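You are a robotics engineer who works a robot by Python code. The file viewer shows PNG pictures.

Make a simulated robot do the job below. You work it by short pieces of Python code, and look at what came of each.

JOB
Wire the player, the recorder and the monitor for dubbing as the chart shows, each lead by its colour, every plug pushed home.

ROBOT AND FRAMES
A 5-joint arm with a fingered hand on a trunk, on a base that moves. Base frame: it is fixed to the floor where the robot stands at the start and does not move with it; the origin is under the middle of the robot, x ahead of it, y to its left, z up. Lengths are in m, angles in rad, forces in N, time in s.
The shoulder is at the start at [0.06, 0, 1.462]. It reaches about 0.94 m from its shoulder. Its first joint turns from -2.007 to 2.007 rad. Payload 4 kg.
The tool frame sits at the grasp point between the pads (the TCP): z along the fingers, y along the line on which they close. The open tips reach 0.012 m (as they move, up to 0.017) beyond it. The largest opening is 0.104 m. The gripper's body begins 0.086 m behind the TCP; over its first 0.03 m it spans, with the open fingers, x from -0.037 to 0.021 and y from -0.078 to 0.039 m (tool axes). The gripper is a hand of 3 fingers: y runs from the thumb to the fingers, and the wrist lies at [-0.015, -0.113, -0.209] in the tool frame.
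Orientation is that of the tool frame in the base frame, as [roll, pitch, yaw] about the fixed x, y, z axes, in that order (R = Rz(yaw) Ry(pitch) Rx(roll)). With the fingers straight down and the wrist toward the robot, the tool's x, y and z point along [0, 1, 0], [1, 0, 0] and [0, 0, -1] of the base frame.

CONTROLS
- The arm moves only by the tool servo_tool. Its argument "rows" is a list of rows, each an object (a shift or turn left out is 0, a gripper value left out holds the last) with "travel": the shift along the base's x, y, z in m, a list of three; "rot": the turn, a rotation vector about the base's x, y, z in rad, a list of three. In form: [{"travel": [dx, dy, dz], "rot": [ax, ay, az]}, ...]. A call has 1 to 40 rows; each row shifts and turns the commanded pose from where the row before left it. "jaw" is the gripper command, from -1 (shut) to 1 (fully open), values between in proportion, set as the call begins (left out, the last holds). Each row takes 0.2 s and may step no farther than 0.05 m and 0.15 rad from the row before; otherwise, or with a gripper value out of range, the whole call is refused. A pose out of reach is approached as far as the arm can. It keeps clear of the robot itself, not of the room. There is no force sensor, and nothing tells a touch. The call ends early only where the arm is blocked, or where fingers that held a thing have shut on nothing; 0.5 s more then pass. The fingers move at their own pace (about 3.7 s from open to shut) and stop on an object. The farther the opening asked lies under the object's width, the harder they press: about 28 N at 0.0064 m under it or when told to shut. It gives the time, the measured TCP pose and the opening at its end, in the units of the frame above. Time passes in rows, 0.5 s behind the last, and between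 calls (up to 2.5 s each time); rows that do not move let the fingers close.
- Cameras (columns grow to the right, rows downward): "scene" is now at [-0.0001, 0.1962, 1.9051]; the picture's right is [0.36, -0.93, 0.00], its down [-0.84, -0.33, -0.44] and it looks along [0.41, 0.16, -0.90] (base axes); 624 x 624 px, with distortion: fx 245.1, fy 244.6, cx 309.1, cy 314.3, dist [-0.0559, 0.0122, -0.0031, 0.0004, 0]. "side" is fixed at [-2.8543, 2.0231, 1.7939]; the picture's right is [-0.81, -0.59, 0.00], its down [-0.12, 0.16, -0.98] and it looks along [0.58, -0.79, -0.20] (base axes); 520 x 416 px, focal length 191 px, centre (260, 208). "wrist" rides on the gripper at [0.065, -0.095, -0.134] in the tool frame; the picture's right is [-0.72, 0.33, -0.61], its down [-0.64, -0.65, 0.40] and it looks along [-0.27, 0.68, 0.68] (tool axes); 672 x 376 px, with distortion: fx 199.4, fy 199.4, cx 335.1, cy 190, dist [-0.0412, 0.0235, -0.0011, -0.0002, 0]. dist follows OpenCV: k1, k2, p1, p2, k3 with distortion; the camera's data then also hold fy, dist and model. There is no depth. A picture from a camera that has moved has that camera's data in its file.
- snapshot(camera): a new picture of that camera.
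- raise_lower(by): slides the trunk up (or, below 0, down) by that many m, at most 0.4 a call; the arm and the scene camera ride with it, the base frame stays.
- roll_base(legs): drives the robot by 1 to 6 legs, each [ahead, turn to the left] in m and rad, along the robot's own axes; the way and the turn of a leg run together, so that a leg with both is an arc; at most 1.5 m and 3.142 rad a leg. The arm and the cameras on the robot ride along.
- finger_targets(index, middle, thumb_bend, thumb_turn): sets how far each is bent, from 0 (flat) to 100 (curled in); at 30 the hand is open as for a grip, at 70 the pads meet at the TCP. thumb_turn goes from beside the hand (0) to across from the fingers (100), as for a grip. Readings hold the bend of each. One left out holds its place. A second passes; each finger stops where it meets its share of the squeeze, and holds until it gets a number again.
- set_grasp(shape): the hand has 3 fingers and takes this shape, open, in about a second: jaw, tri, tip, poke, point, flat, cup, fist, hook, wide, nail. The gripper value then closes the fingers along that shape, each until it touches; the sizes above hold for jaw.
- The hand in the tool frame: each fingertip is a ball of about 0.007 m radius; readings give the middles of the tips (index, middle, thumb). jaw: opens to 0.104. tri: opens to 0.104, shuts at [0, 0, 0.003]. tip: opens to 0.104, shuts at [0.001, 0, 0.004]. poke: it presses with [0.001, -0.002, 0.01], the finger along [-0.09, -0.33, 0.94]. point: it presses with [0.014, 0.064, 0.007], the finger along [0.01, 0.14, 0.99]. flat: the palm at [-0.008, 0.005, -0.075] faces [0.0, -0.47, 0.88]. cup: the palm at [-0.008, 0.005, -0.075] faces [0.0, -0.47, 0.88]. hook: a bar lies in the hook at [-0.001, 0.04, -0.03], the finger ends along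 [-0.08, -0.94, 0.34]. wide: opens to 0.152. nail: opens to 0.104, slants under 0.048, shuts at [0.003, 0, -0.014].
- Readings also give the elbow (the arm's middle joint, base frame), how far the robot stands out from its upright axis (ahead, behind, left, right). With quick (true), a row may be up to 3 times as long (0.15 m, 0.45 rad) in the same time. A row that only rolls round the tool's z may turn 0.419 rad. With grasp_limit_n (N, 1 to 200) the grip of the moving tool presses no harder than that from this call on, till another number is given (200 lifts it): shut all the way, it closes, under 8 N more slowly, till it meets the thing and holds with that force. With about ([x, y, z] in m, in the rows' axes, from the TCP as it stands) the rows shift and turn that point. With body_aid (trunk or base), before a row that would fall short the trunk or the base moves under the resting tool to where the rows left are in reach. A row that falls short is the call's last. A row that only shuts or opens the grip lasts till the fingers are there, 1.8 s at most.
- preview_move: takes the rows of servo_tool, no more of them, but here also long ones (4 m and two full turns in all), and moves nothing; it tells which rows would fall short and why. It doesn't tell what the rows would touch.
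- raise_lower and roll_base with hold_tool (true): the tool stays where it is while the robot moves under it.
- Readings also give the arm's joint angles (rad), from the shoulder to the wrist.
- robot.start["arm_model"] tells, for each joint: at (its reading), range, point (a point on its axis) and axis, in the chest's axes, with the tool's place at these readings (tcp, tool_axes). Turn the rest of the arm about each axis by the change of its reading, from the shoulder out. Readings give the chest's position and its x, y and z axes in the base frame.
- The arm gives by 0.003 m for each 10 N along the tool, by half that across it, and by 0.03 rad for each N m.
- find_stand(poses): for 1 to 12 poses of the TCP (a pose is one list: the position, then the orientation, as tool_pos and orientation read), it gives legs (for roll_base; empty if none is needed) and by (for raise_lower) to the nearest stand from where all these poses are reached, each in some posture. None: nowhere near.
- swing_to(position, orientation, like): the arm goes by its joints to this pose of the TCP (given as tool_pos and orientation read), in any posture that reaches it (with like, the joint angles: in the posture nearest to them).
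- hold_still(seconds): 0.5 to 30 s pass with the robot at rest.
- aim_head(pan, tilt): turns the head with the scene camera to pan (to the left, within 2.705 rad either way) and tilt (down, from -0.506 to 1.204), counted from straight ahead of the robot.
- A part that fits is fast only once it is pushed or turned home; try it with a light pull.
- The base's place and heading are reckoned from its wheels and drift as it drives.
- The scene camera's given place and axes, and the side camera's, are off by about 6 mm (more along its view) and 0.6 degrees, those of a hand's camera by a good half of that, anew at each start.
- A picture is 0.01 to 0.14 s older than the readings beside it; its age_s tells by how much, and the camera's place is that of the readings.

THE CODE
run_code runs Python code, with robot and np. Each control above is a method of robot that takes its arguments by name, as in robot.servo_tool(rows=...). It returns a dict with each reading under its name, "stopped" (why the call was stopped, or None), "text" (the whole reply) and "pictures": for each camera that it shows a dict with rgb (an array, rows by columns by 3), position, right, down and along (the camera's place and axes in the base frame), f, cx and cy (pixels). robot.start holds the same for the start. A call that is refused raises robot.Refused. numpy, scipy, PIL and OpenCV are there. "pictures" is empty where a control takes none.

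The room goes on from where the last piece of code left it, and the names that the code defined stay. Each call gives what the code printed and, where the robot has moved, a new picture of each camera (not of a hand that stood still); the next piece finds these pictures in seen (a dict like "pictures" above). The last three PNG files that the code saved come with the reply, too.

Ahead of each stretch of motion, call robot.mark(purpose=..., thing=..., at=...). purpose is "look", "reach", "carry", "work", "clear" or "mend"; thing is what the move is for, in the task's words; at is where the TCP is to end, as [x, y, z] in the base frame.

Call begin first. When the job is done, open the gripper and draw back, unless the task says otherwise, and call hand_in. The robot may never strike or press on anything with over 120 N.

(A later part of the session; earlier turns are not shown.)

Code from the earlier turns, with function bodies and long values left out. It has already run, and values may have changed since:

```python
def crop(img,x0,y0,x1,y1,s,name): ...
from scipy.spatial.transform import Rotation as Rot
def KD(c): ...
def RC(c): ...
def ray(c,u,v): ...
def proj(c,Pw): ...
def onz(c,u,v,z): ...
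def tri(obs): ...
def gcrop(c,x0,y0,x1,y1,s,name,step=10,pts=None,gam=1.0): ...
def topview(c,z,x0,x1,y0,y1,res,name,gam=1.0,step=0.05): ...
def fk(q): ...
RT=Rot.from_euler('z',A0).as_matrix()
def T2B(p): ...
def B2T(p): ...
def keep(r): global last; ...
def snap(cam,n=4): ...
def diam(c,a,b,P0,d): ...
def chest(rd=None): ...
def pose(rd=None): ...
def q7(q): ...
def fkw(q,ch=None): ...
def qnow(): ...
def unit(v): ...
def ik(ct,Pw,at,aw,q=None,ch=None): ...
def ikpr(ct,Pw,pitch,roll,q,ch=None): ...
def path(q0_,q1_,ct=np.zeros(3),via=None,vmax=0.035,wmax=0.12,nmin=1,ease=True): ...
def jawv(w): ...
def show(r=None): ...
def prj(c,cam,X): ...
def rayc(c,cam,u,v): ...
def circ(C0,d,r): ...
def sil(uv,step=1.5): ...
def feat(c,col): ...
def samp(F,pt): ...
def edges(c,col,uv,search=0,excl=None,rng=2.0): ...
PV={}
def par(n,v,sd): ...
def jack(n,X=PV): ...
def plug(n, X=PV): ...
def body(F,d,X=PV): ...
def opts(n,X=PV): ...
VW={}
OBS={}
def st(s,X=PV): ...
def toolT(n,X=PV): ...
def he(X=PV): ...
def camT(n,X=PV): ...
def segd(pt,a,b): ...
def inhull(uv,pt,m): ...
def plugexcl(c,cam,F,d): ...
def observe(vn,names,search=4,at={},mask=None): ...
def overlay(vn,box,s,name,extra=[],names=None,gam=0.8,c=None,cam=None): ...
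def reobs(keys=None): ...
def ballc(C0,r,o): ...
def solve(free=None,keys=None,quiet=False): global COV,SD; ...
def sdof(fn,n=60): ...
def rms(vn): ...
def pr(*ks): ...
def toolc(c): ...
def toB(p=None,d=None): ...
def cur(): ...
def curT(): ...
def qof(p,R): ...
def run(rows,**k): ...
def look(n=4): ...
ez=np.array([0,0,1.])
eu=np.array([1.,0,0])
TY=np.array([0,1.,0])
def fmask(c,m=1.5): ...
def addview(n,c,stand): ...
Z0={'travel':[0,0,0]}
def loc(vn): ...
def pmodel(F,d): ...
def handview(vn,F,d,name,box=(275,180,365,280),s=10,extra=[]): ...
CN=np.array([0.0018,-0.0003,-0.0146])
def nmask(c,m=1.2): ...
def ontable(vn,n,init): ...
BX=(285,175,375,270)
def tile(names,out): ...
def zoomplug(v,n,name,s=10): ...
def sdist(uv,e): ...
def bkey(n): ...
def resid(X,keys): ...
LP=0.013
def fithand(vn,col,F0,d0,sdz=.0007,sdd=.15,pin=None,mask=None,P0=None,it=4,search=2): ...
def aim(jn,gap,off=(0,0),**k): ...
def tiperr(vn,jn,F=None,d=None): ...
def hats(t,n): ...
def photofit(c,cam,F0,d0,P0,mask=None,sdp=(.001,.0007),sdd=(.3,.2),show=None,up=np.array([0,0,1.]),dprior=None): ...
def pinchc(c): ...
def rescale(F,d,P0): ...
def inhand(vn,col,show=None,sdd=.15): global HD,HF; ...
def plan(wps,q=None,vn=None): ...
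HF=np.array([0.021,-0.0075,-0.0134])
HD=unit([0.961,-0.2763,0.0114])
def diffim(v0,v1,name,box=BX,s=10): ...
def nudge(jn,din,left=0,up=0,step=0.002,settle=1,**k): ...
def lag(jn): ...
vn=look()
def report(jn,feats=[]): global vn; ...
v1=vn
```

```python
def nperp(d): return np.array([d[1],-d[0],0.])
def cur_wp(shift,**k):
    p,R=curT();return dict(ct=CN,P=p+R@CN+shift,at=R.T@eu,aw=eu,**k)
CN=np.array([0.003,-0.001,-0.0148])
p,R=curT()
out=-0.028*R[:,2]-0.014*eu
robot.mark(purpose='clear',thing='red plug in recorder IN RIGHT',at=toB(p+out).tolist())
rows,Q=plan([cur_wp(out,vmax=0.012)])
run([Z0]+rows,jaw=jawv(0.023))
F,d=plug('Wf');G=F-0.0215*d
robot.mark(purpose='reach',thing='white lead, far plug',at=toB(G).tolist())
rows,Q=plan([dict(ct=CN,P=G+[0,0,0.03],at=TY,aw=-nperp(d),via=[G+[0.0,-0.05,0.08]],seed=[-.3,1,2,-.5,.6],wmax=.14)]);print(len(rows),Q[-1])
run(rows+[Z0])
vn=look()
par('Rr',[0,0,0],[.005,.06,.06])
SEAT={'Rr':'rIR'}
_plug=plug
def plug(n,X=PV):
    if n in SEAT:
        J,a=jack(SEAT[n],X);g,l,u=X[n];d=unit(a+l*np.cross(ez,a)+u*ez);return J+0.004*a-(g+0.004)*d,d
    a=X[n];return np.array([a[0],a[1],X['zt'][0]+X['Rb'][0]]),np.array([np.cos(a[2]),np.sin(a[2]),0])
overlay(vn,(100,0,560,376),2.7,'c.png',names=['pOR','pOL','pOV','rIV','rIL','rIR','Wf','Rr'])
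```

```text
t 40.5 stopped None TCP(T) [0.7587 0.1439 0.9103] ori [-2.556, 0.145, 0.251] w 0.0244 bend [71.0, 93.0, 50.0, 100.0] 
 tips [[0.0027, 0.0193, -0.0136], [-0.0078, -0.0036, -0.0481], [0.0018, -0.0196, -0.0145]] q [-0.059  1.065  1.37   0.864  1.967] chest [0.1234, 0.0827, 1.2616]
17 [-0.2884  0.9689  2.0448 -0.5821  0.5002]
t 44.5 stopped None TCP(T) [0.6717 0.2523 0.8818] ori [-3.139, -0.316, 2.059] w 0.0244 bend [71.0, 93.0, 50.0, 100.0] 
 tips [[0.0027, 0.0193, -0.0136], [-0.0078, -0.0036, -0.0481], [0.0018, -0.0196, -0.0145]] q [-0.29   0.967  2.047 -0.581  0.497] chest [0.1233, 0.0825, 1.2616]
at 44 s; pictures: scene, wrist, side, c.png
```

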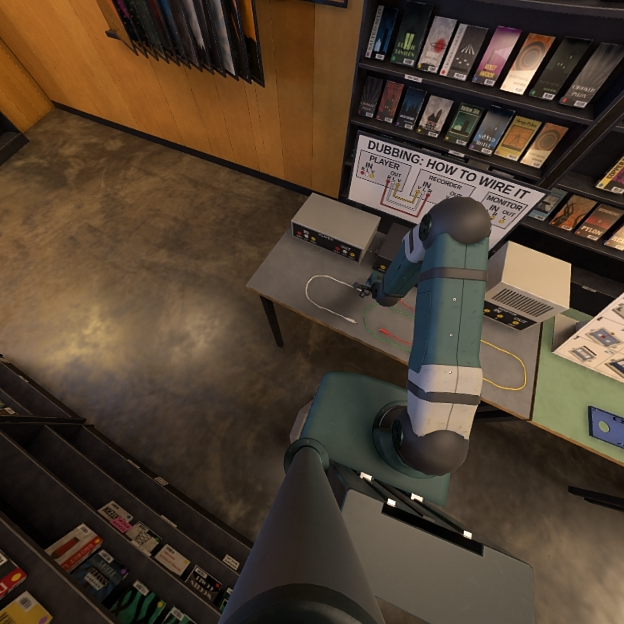

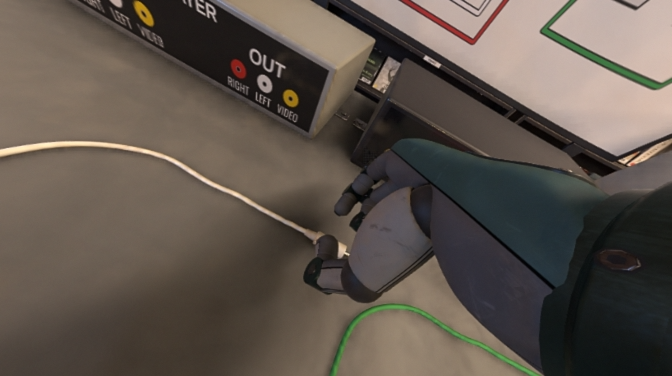

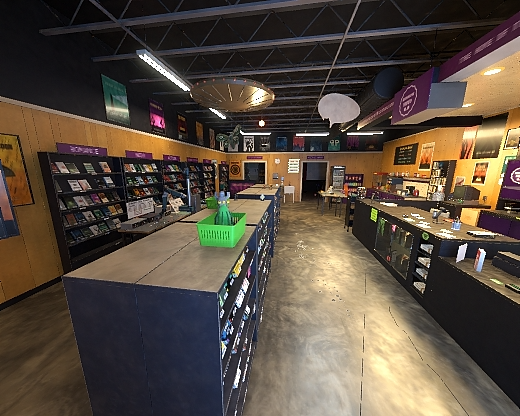

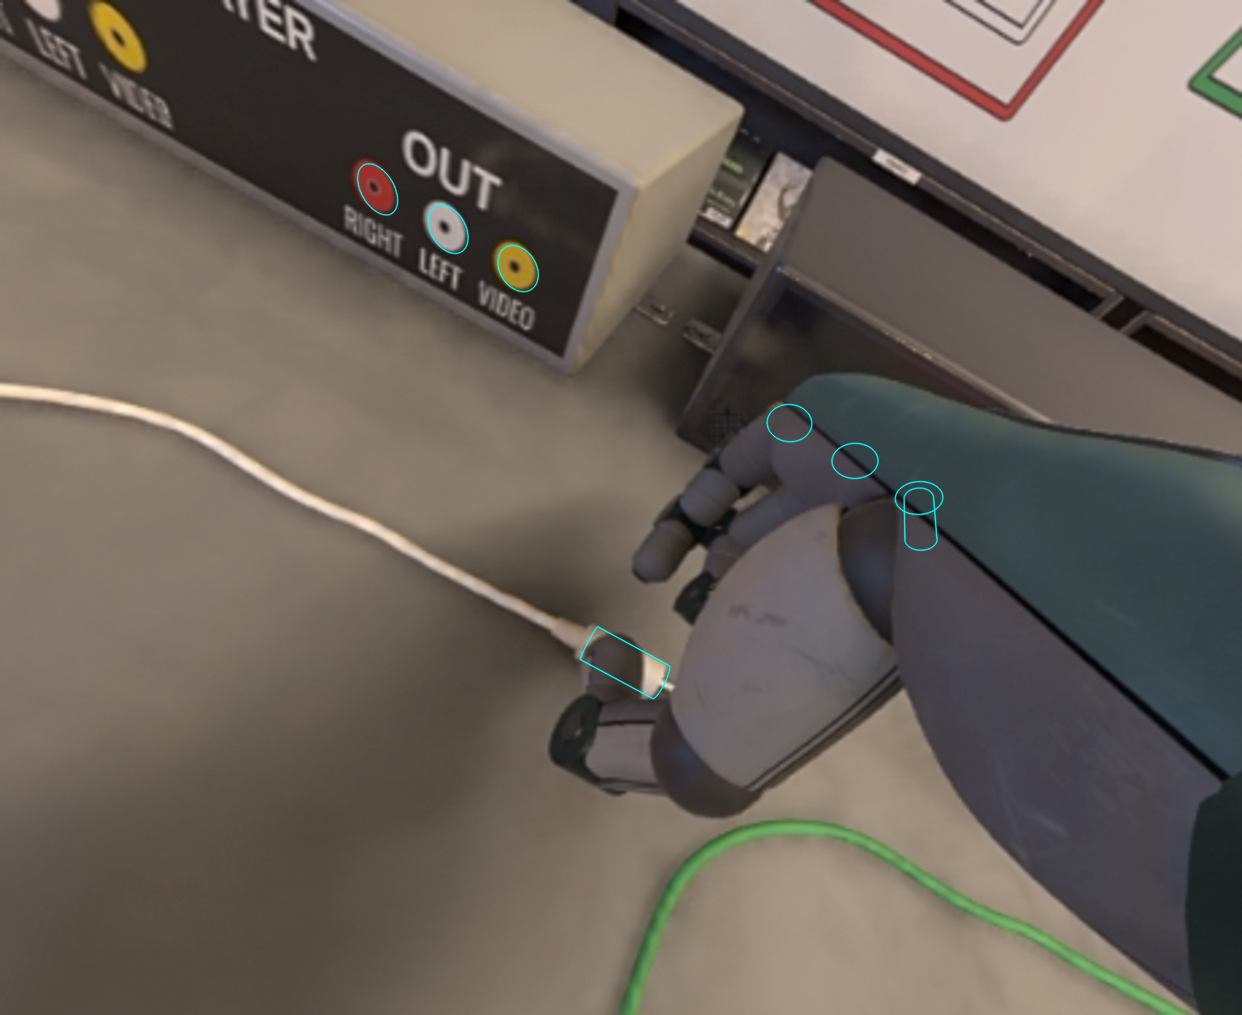

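```python
for k in [k for k in OBS if k[0] in('15','16','17','18','19','20','21','12','7','8','9')]: del OBS[k]
def active():
    vs={k[0] for k in OBS};ns={k[1] for k in OBS}
    return [k for k in PV if (k[1:] in vs if k[0]=='v' else (k in ns if k[0] in 'RGWY' and k not in('Rj','Rb') else True))]
observe(vn,['pOR','pOL','pOV','pIV'],3);solve(active(),quiet=True);rms(vn);pr('he','zt','zj','rec','ply','Wf','v'+vn)
F,d=plug('Wf');G=F-0.0215*d;G[2]=PV['zt'][0]+0.0055
rows,Q=plan([dict(ct=CN,P=G,at=TY,aw=-nperp(d),vmax=0.01)],vn=vn);QC=Q[-1]
run(rows)
run([Z0],jaw=-1,grasp_limit_n=4)
vn=look();observe(vn,['pOR','pOL','pOV'],3);loc(vn)
p,R=toolT(vn);print(p+R@CN-G,R[:,1])
HF,HD=R.T@(F-p),R.T@d;print(HF,HD);handview(vn,HF,HD,'a.png',BX,8)
inhand(vn,'w',show='c.png');handview(vn,HF,HD,'b.png',BX,8);print('world',R@HD,p+R@HF)
```

```text
pOR:0.07(35) pOL:0.07(34) pOV:0.06(33) pIV:0.10(39)
he [-0.0041  0.0089  0.0048  0.005  -0.0011 -0.0007] [0.0004 0.0004 0.0005 0.0015 0.0009 0.0019]
zt [0.861] [0.0006]
zj [0.9006] [0.0006]
rec [0.7955 0.0971 0.0127] [0.0005 0.0003 0.0021]
ply [0.7919 0.3903 0.0126] [0.0007 0.0006 0.0022]
Wf [ 0.6726  0.2286 -1.5646] [0.0004 0.0004 0.0049]
v22 [ 0.0002 -0.0009 -0.0004 -0.0006  0.0002 -0.0006] [0.0005 0.0004 0.0003 0.001  0.0015 0.0012]
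t 45.7 stopped None TCP(T) [0.6725 0.2528 0.8528] ori [3.136, -0.321, 2.061] w 0.0247 bend [71.0, 93.0, 50.0, 100.0] 
 tips [[0.0027, 0.0193, -0.0136], [-0.0078, -0.0036, -0.0481], [0.0022, -0.0193, -0.0159]] q [-0.291  1.058  1.998 -0.63   0.501] chest [0.123, 0.0822, 1.2617]
t 47.2 stopped None TCP(T) [0.6724 0.2523 0.8524] ori [3.135, -0.319, 2.063] w 0.0079 bend [75.0, 96.0, 50.0, 100.0] 
 tips [[0.0031, 0.0086, -0.0141], [-0.0089, -0.0037, -0.0507], [0.0034, -0.0131, -0.0158]] q [-0.29   1.058  1.998 -0.632  0.501] chest [0.1232, 0.0822, 1.2616]
pOR:0.07(41) pOL:0.08(39) pOV:0.06(38)
corr [ 0.0001  0.0005  0.0001 -0.0002 -0.0002  0.    ]
[-0.001   0.0007  0.0011] [0.9999 0.0088 0.0063]
[-0.0183 -0.     -0.0211] [-0.9491 -0.0025 -0.3149]
in hand F [-0.018  -0.0015 -0.02  ] d [-0.9615  0.0336 -0.2728] tip [-0.0305 -0.0011 -0.0236] grip s 0.0220 off [0.0006 0.0002] sd [0.0004 0.0005 0.0007 0.0829 0.1243 0.0976] n 22 13 rms 0.48
photo F [-0.018  -0.0017 -0.0202] d [-0.957   0.0209 -0.2893] tip [-0.0305 -0.0014 -0.0239] s 0.0222 off [ 0.0001 -0.0001] blur [0.6079 1.0934 0.0285] sd [0.0001 0.0004 0.0006 0.0219 0.0335] rms 0.31
=> F [-0.0181 -0.0015 -0.02  ] d [-0.9585  0.0252 -0.2838] tip [-0.0305 -0.0012 -0.0237]
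world [ 0.0341 -0.9989 -0.0323] [0.6711 0.2291 0.8659]
at 47 s; pictures: scene, wrist, side, a.png, c.png, b.png
```

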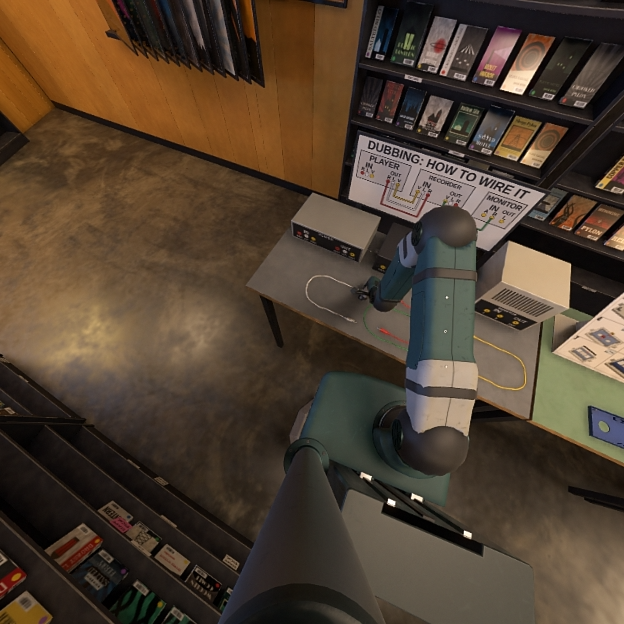

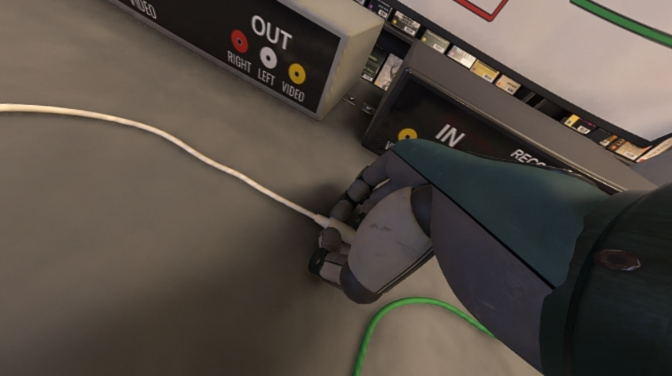

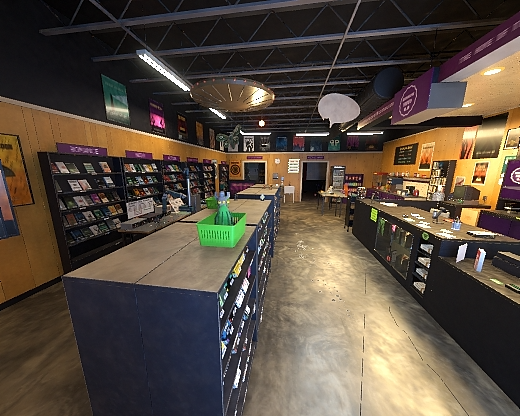

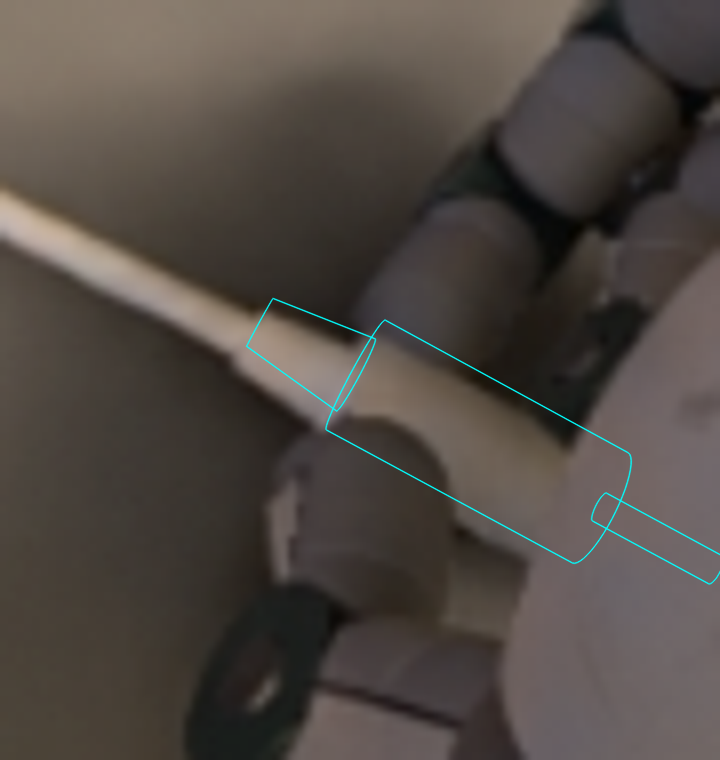

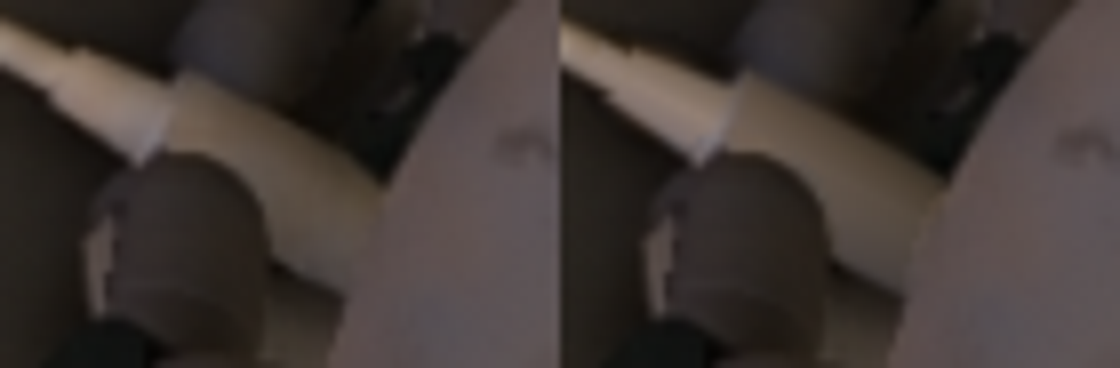

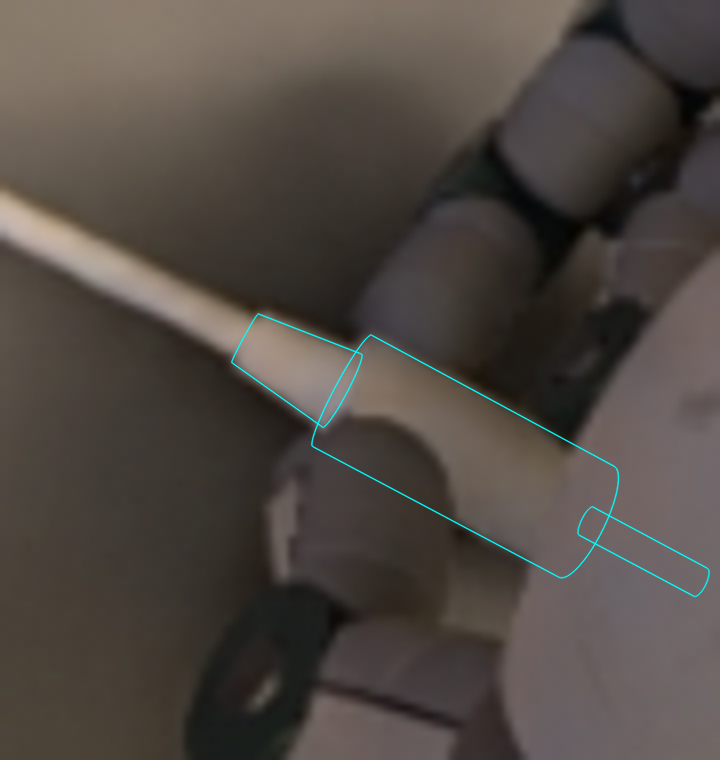

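```python
def rz(a,v): return Rot.from_rotvec([0,0,a]).apply(v)
def swivel(G0,G1,n0,ang,q):
    m=int(np.ceil(abs(ang)/0.1));return plan([dict(ct=CN,P=G0+(G1-G0)*t,at=TY,aw=rz(ang*t,n0),wmax=.149) for t in np.linspace(0,1,m+1)[1:]],q=q)
J,nj=jack('rIL')
robot.mark(purpose='carry',thing='white lead, plug for recorder IN LEFT',at=toB(J-0.022*nj).tolist())
G1=G+[0.015,-0.02,0];n0=-nperp(d)
rows,Q=swivel(G,G1,n0,np.radians(58),QC);print(len(rows),Q[-1],RT.T@fkw(Q[-1])[1]);QC=Q[-1];n1=rz(np.radians(58),n0)
run(rows+[Z0])
vn=look();p,R=toolT(vn);print(p+R@CN-G1,R[:,1])
HD=R.T@rz(np.radians(58),d);HF=CN+0.022*HD;print(HD);handview(vn,HF,HD,'a.png',BX,8)
inhand(vn,'w',show='c.png');handview(vn,HF,HD,'b.png',BX,8);print('world',R@HD,p+R@HF)
```

```text
11 [-0.3101  1.0673  1.9886 -0.7302 -0.7828] [[-0.7304  0.5246  0.4374]
 [ 0.4501  0.8513 -0.2695]
 [-0.5138 -0.     -0.8579]]
t 49.8 stopped None TCP(T) [0.6974 0.2277 0.8565] ori [3.136, 0.537, 3.065] w 0.0074 bend [75.0, 98.0, 50.0, 100.0] 
 tips [[0.0031, 0.0086, -0.0141], [-0.0082, -0.0026, -0.0546], [0.0034, -0.0131, -0.0158]] q [-0.311  1.065  1.988 -0.73  -0.778] chest [0.1217, 0.0832, 1.2628]
[0.0003 0.0021 0.0014] [0.5255 0.8508 0.0014]
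[-0.8574  0.001   0.5146]
in hand F [-0.0177 -0.003  -0.0064] d [-0.9368 -0.0639  0.3441] tip [-0.0299 -0.0039 -0.0019] grip s 0.0225 off [0.     0.0001] sd [0.0008 0.0006 0.0006 0.0372 0.0382 0.1351] n 22 8 rms 0.53
photo F [-0.0201 -0.0013 -0.0036] d [-0.9553 -0.1603  0.2485] tip [-0.0326 -0.0034 -0.0004] s 0.0255 off [-0.0048  0.0039] blur [ 0.6126  1.1269 -0.0109] sd [0.0001 0.0001 0.0001 0.0034 0.0038] rms 0.49
=> F [-0.017  -0.0043 -0.0081] d [-0.9511 -0.1285  0.2809] tip [-0.0294 -0.006  -0.0045]
world [ 0.7491 -0.6141  0.2484] [0.7035 0.2185 0.8725]
at 50 s; pictures: scene, wrist, side, a.png, c.png, b.png
```

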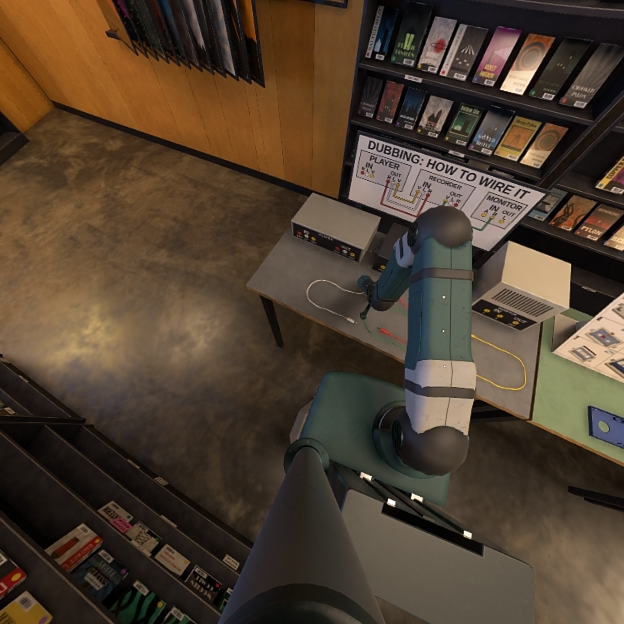

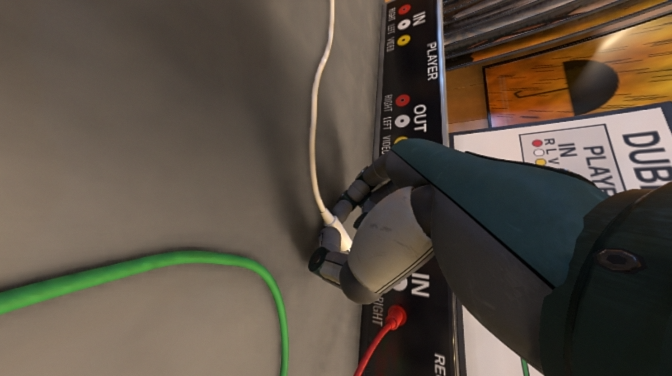

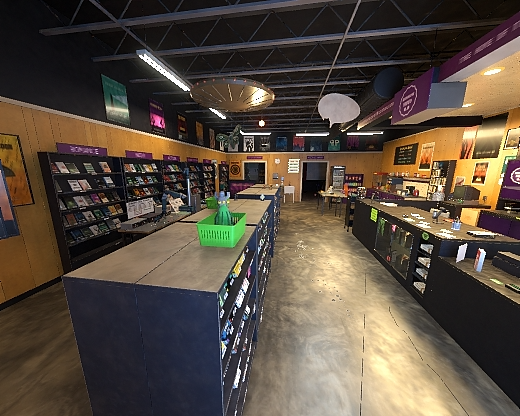

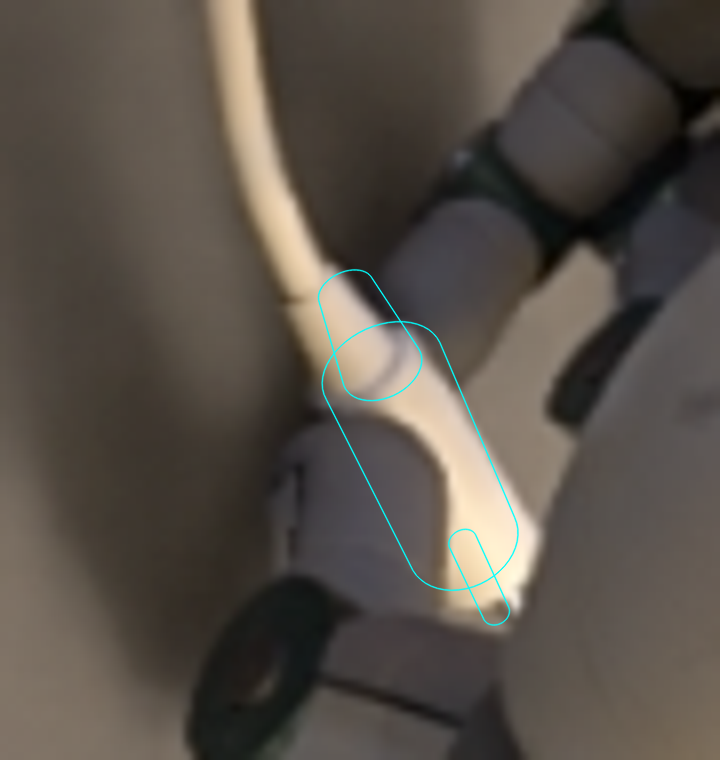

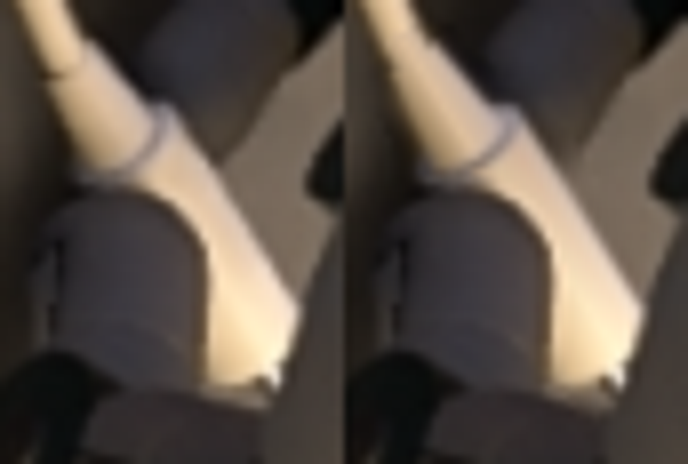

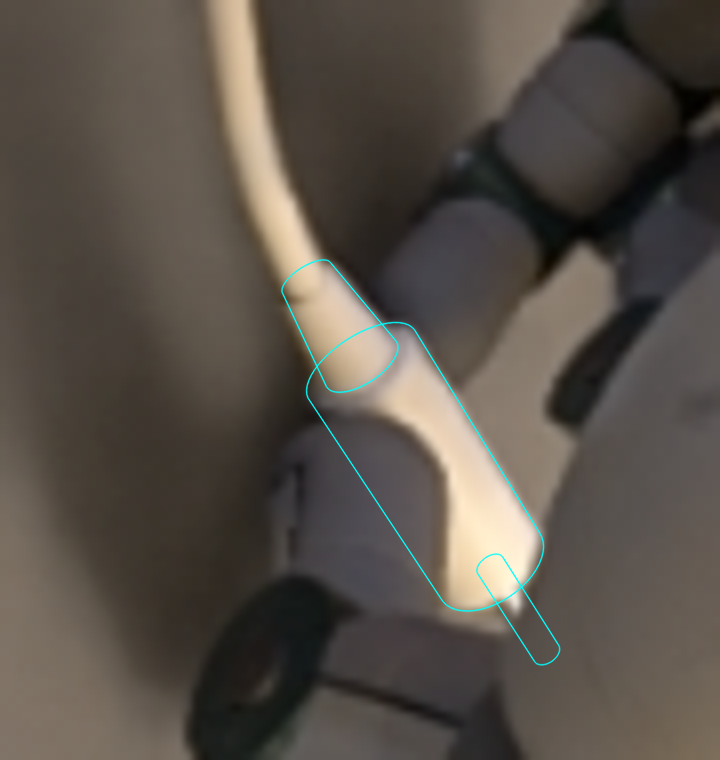

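```python
def inhand(vn,col,show=None,sdd=.15,mask=None,edge=True,dP=(0,-.0005,0.0002)):
    global HF,HD
    c=VW[vn];P0=pinchc(c)+dP;mask=mask or nmask(c)
    F1,d1=fithand(vn,col,HF,HD,sdd=sdd,mask=mask,P0=P0) if edge else (HF,HD)
    F2,d2=photofit(c,he(),F1,d1,P0,mask,show=show,sdp=(.00012,.00012))
    HF,HD=(F1+2*F2)/3,unit(d1+2*d2) if edge else d2
    if not edge: HF=F2
    print('=> F',HF,'d',HD,'tip',HF+LP*HD)
observe(vn,['pOR','pOL','pIV','pIL','pIR'],3);loc(vn)
inhand(vn,'w',show='c.png');p,R=toolT(vn);print('world',R@HD,p+R@HF)
handview(vn,HF,HD,'b.png',BX,8)
overlay(vn,(350,280,440,376),10,'a.png',names=['rIR'],extra=pmodel(*plug('Rr')))
```

```text
pOR:0.06(26) pOL:0.12(28) pIV:0.08(23) pIL:0.08(22) pIR:0.12(22)
corr [ 0.0008 -0.0004  0.0005  0.0038 -0.0002 -0.0023]
in hand F [-0.018  -0.0032 -0.0064] d [-0.9408 -0.0797  0.3294] tip [-0.0303 -0.0042 -0.0021] grip s 0.0225 off [-0.0007 -0.0001] sd [0.0007 0.0006 0.0006 0.037  0.0415 0.1373] n 23 8 rms 0.54
photo F [-0.0173 -0.0041 -0.0077] d [-0.9487 -0.1178  0.2935] tip [-0.0296 -0.0057 -0.0038] s 0.0215 off [-0.0005 -0.0003] blur [ 0.6497  1.1299 -0.1791] sd [0.0001 0.0001 0.0001 0.0033 0.0037] rms 0.51
=> F [-0.0176 -0.0038 -0.0072] d [-0.9464 -0.1051  0.3056] tip [-0.0299 -0.0052 -0.0033]
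world [ 0.7673 -0.6014  0.2227] [0.7053 0.218  0.8725]
at 50 s; pictures: c.png, b.png, a.png
```

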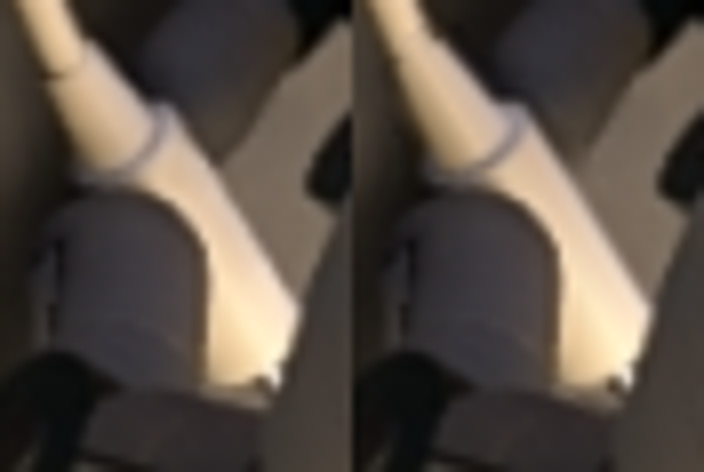

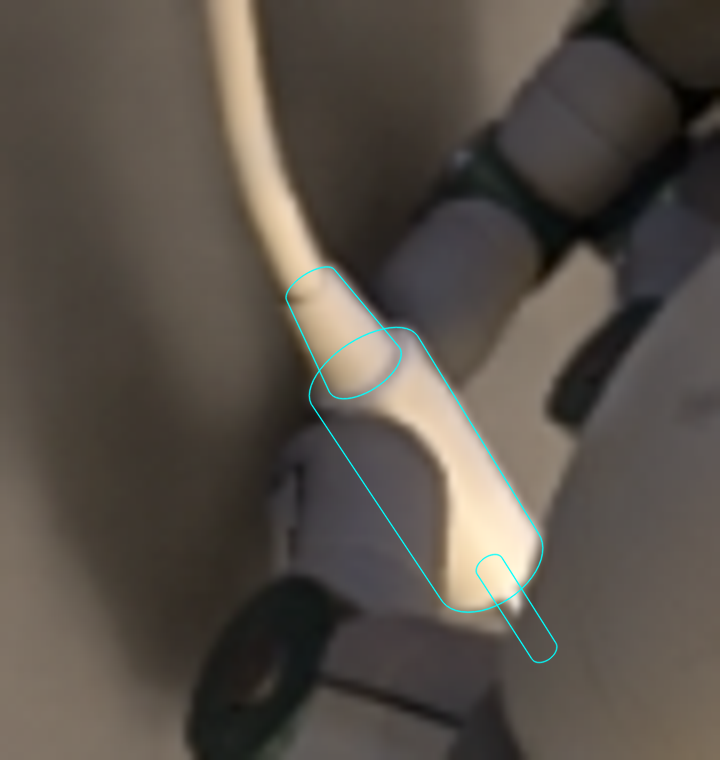

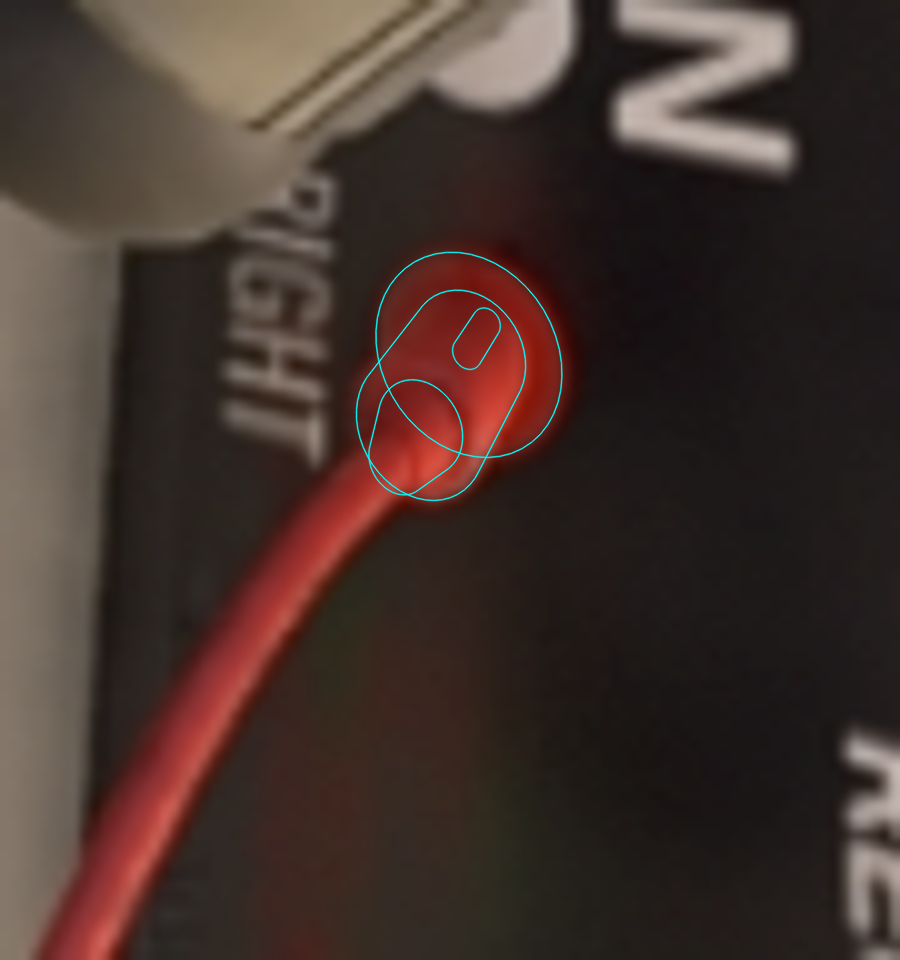

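```python
run([Z0],jaw=jawv(0.0145))
run([Z0],jaw=-1,grasp_limit_n=5)
vn=look();observe(vn,['pOR','pOL','pIV','pIL','pIR'],3);loc(vn);p,R=toolT(vn)
HD=R.T@rz(np.radians(50),d);HF=CN+0.022*HD;handview(vn,HF,HD,'a.png',BX,8)
inhand(vn,'w',show='c.png');print('world',R@HD,p+R@HF)
handview(vn,HF,HD,'b.png',BX,8)
```

```text
t 51.0 stopped None TCP(T) [0.6972 0.2274 0.8561] ori [3.136, 0.539, 3.067] w 0.0145 bend [75.0, 98.0, 50.0, 100.0] 
 tips [[0.0034, 0.0113, -0.0154], [-0.0082, -0.0026, -0.0546], [0.0032, -0.0163, -0.0155]] q [-0.311  1.068  1.986 -0.731 -0.78 ] chest [0.1221, 0.0831, 1.2627]
t 52.1 stopped None TCP(T) [0.697  0.2269 0.8564] ori [3.137, 0.54, 3.066] w 0.0103 bend [75.0, 96.0, 50.0, 100.0] 
 tips [[0.0031, 0.0096, -0.0146], [-0.0091, -0.0041, -0.0522], [0.0024, -0.013, -0.0155]] q [-0.309  1.068  1.988 -0.735 -0.778] chest [0.1221, 0.0831, 1.2627]
pOR:0.06(26) pOL:0.10(28) pIV:0.06(23) pIL:0.06(23) pIR:0.11(22)
corr [ 0.0003 -0.0013 -0.0005  0.0004  0.0003  0.0008]
in hand F [-0.0156 -0.0035 -0.0034] d [-0.8632 -0.1063  0.4934] tip [-0.0268 -0.0049  0.003 ] grip s 0.0212 off [-0.0003 -0.    ] sd [0.0007 0.0007 0.0005 0.0254 0.0222 0.1423] n 26 6 rms 0.26
photo F [-0.0151 -0.0043 -0.0044] d [-0.8751 -0.1399  0.4633] tip [-0.0265 -0.0061  0.0017] s 0.0204 off [-0.0001 -0.    ] blur [ 0.6433  1.1365 -0.1915] sd [0.0001 0.0001 0.0001 0.0026 0.0023] rms 0.51
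=> F [-0.0153 -0.004  -0.004 ] d [-0.8713 -0.1287  0.4735] tip [-0.0266 -0.0057  0.0021]
world [ 0.7735 -0.6324  0.0415] [0.7049 0.2171 0.868 ]
at 52 s; pictures: scene, wrist, side, a.png, c.png, b.png
```

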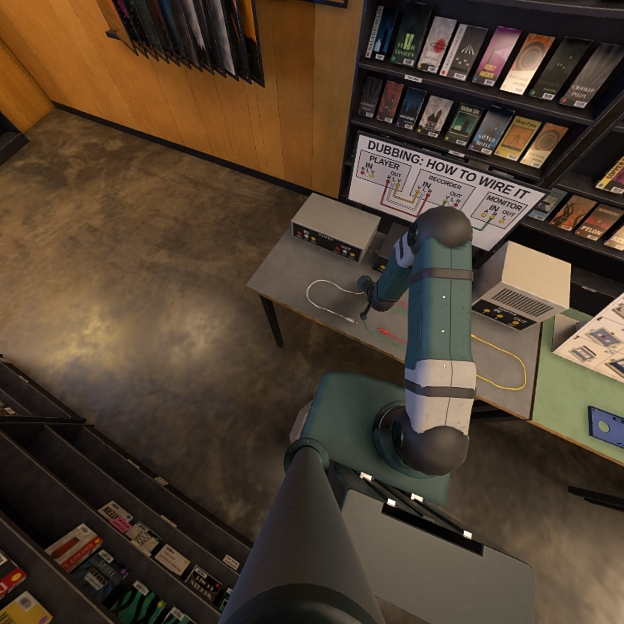

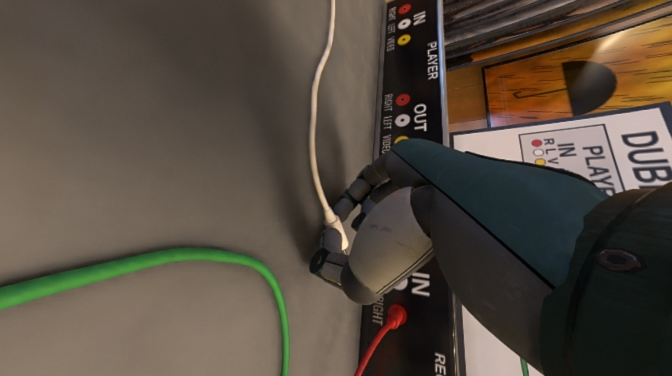

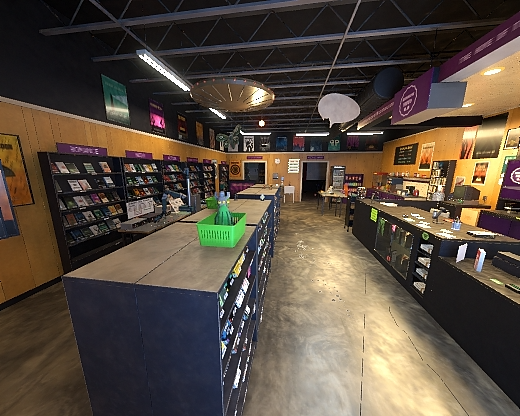

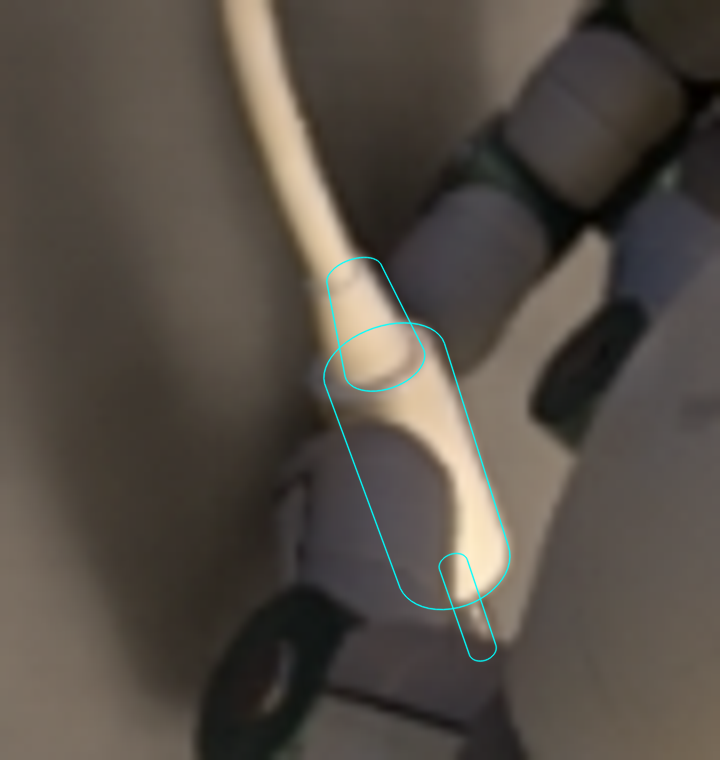

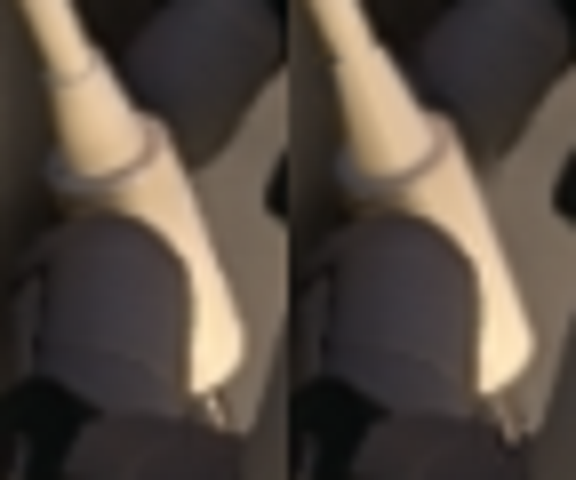

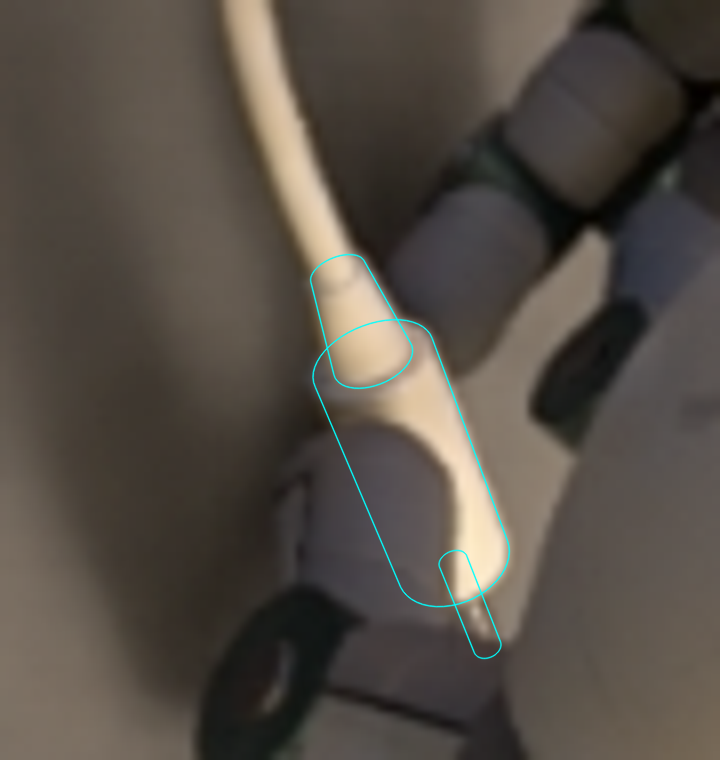

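```python
HF=np.array([-0.0156,-0.0035,-0.0034]);HD=unit([-.87,-.0,.48]);HF=CN+0.021*HD
rows,Q=plan([dict(ct=CN,P=G1+[0.002,-0.002,0.014],at=TY,aw=n1,vmax=0.008),aim('rIL',0.022,vmax=0.015,via=[G1+[0.04,-0.025,0.045]])],q=QC);print(len(rows),Q[-1])
p,R,_=fkw(Q[-1]);print(RT.T@R)
run([Z0]+rows+[Z0],jaw=-1,grasp_limit_n=16)
vn=look();inhand(vn,'w',show='c.png');tiperr(vn,'rIL')
handview(vn,HF,HD,'b.png',BX,8)
overlay(vn,(150,0,600,376),2.7,'a.png',names=['pOR','pOL','pOV','rIV','rIL','rIR','Rr'])
```

```text
11 [-0.2355  0.9825  1.7375  0.0016 -1.5293]
[[-0.8722 -0.0107  0.489 ]
 [-0.27    0.8441 -0.4631]
 [-0.4078 -0.536  -0.7392]]
t 55.0 stopped None TCP(T) [0.7507 0.1821 0.8885] ori [-2.516, 0.419, -2.361] w 0.0071 bend [75.0, 100.0, 50.0, 100.0] 
 tips [[0.003, 0.0092, -0.0148], [-0.0092, -0.0017, -0.0589], [0.0035, -0.013, -0.0153]] q [-0.234  0.986  1.73   0.007 -1.529] chest [0.123, 0.0836, 1.2625]
in hand F [-0.016  -0.004  -0.0046] d [-0.9042 -0.0817  0.4193] tip [-0.0277 -0.0051  0.0008] grip s 0.0214 off [0.0005 0.0003] sd [0.0008 0.0007 0.0006 0.0275 0.0231 0.1182] n 26 7 rms 0.54
photo F [-0.0163 -0.0047 -0.0049] d [-0.9059 -0.1328  0.402 ] tip [-0.0281 -0.0064  0.0003] s 0.0217 off [0.0001 0.0002] blur [ 0.7658  1.1959 -0.2929] sd [0.0001 0.0001 0.0001 0.0033 0.0036] rms 0.71
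=> F [-0.0162 -0.0045 -0.0048] d [-0.9056 -0.1158  0.4079] tip [-0.028  -0.006   0.0005]
pin end from jack (in,left,up) mm [-18.9  -3.7   2.1] axis (left,up) deg [-3.3  7.5]
at 55 s; pictures: scene, wrist, side, c.png, b.png, a.png
```

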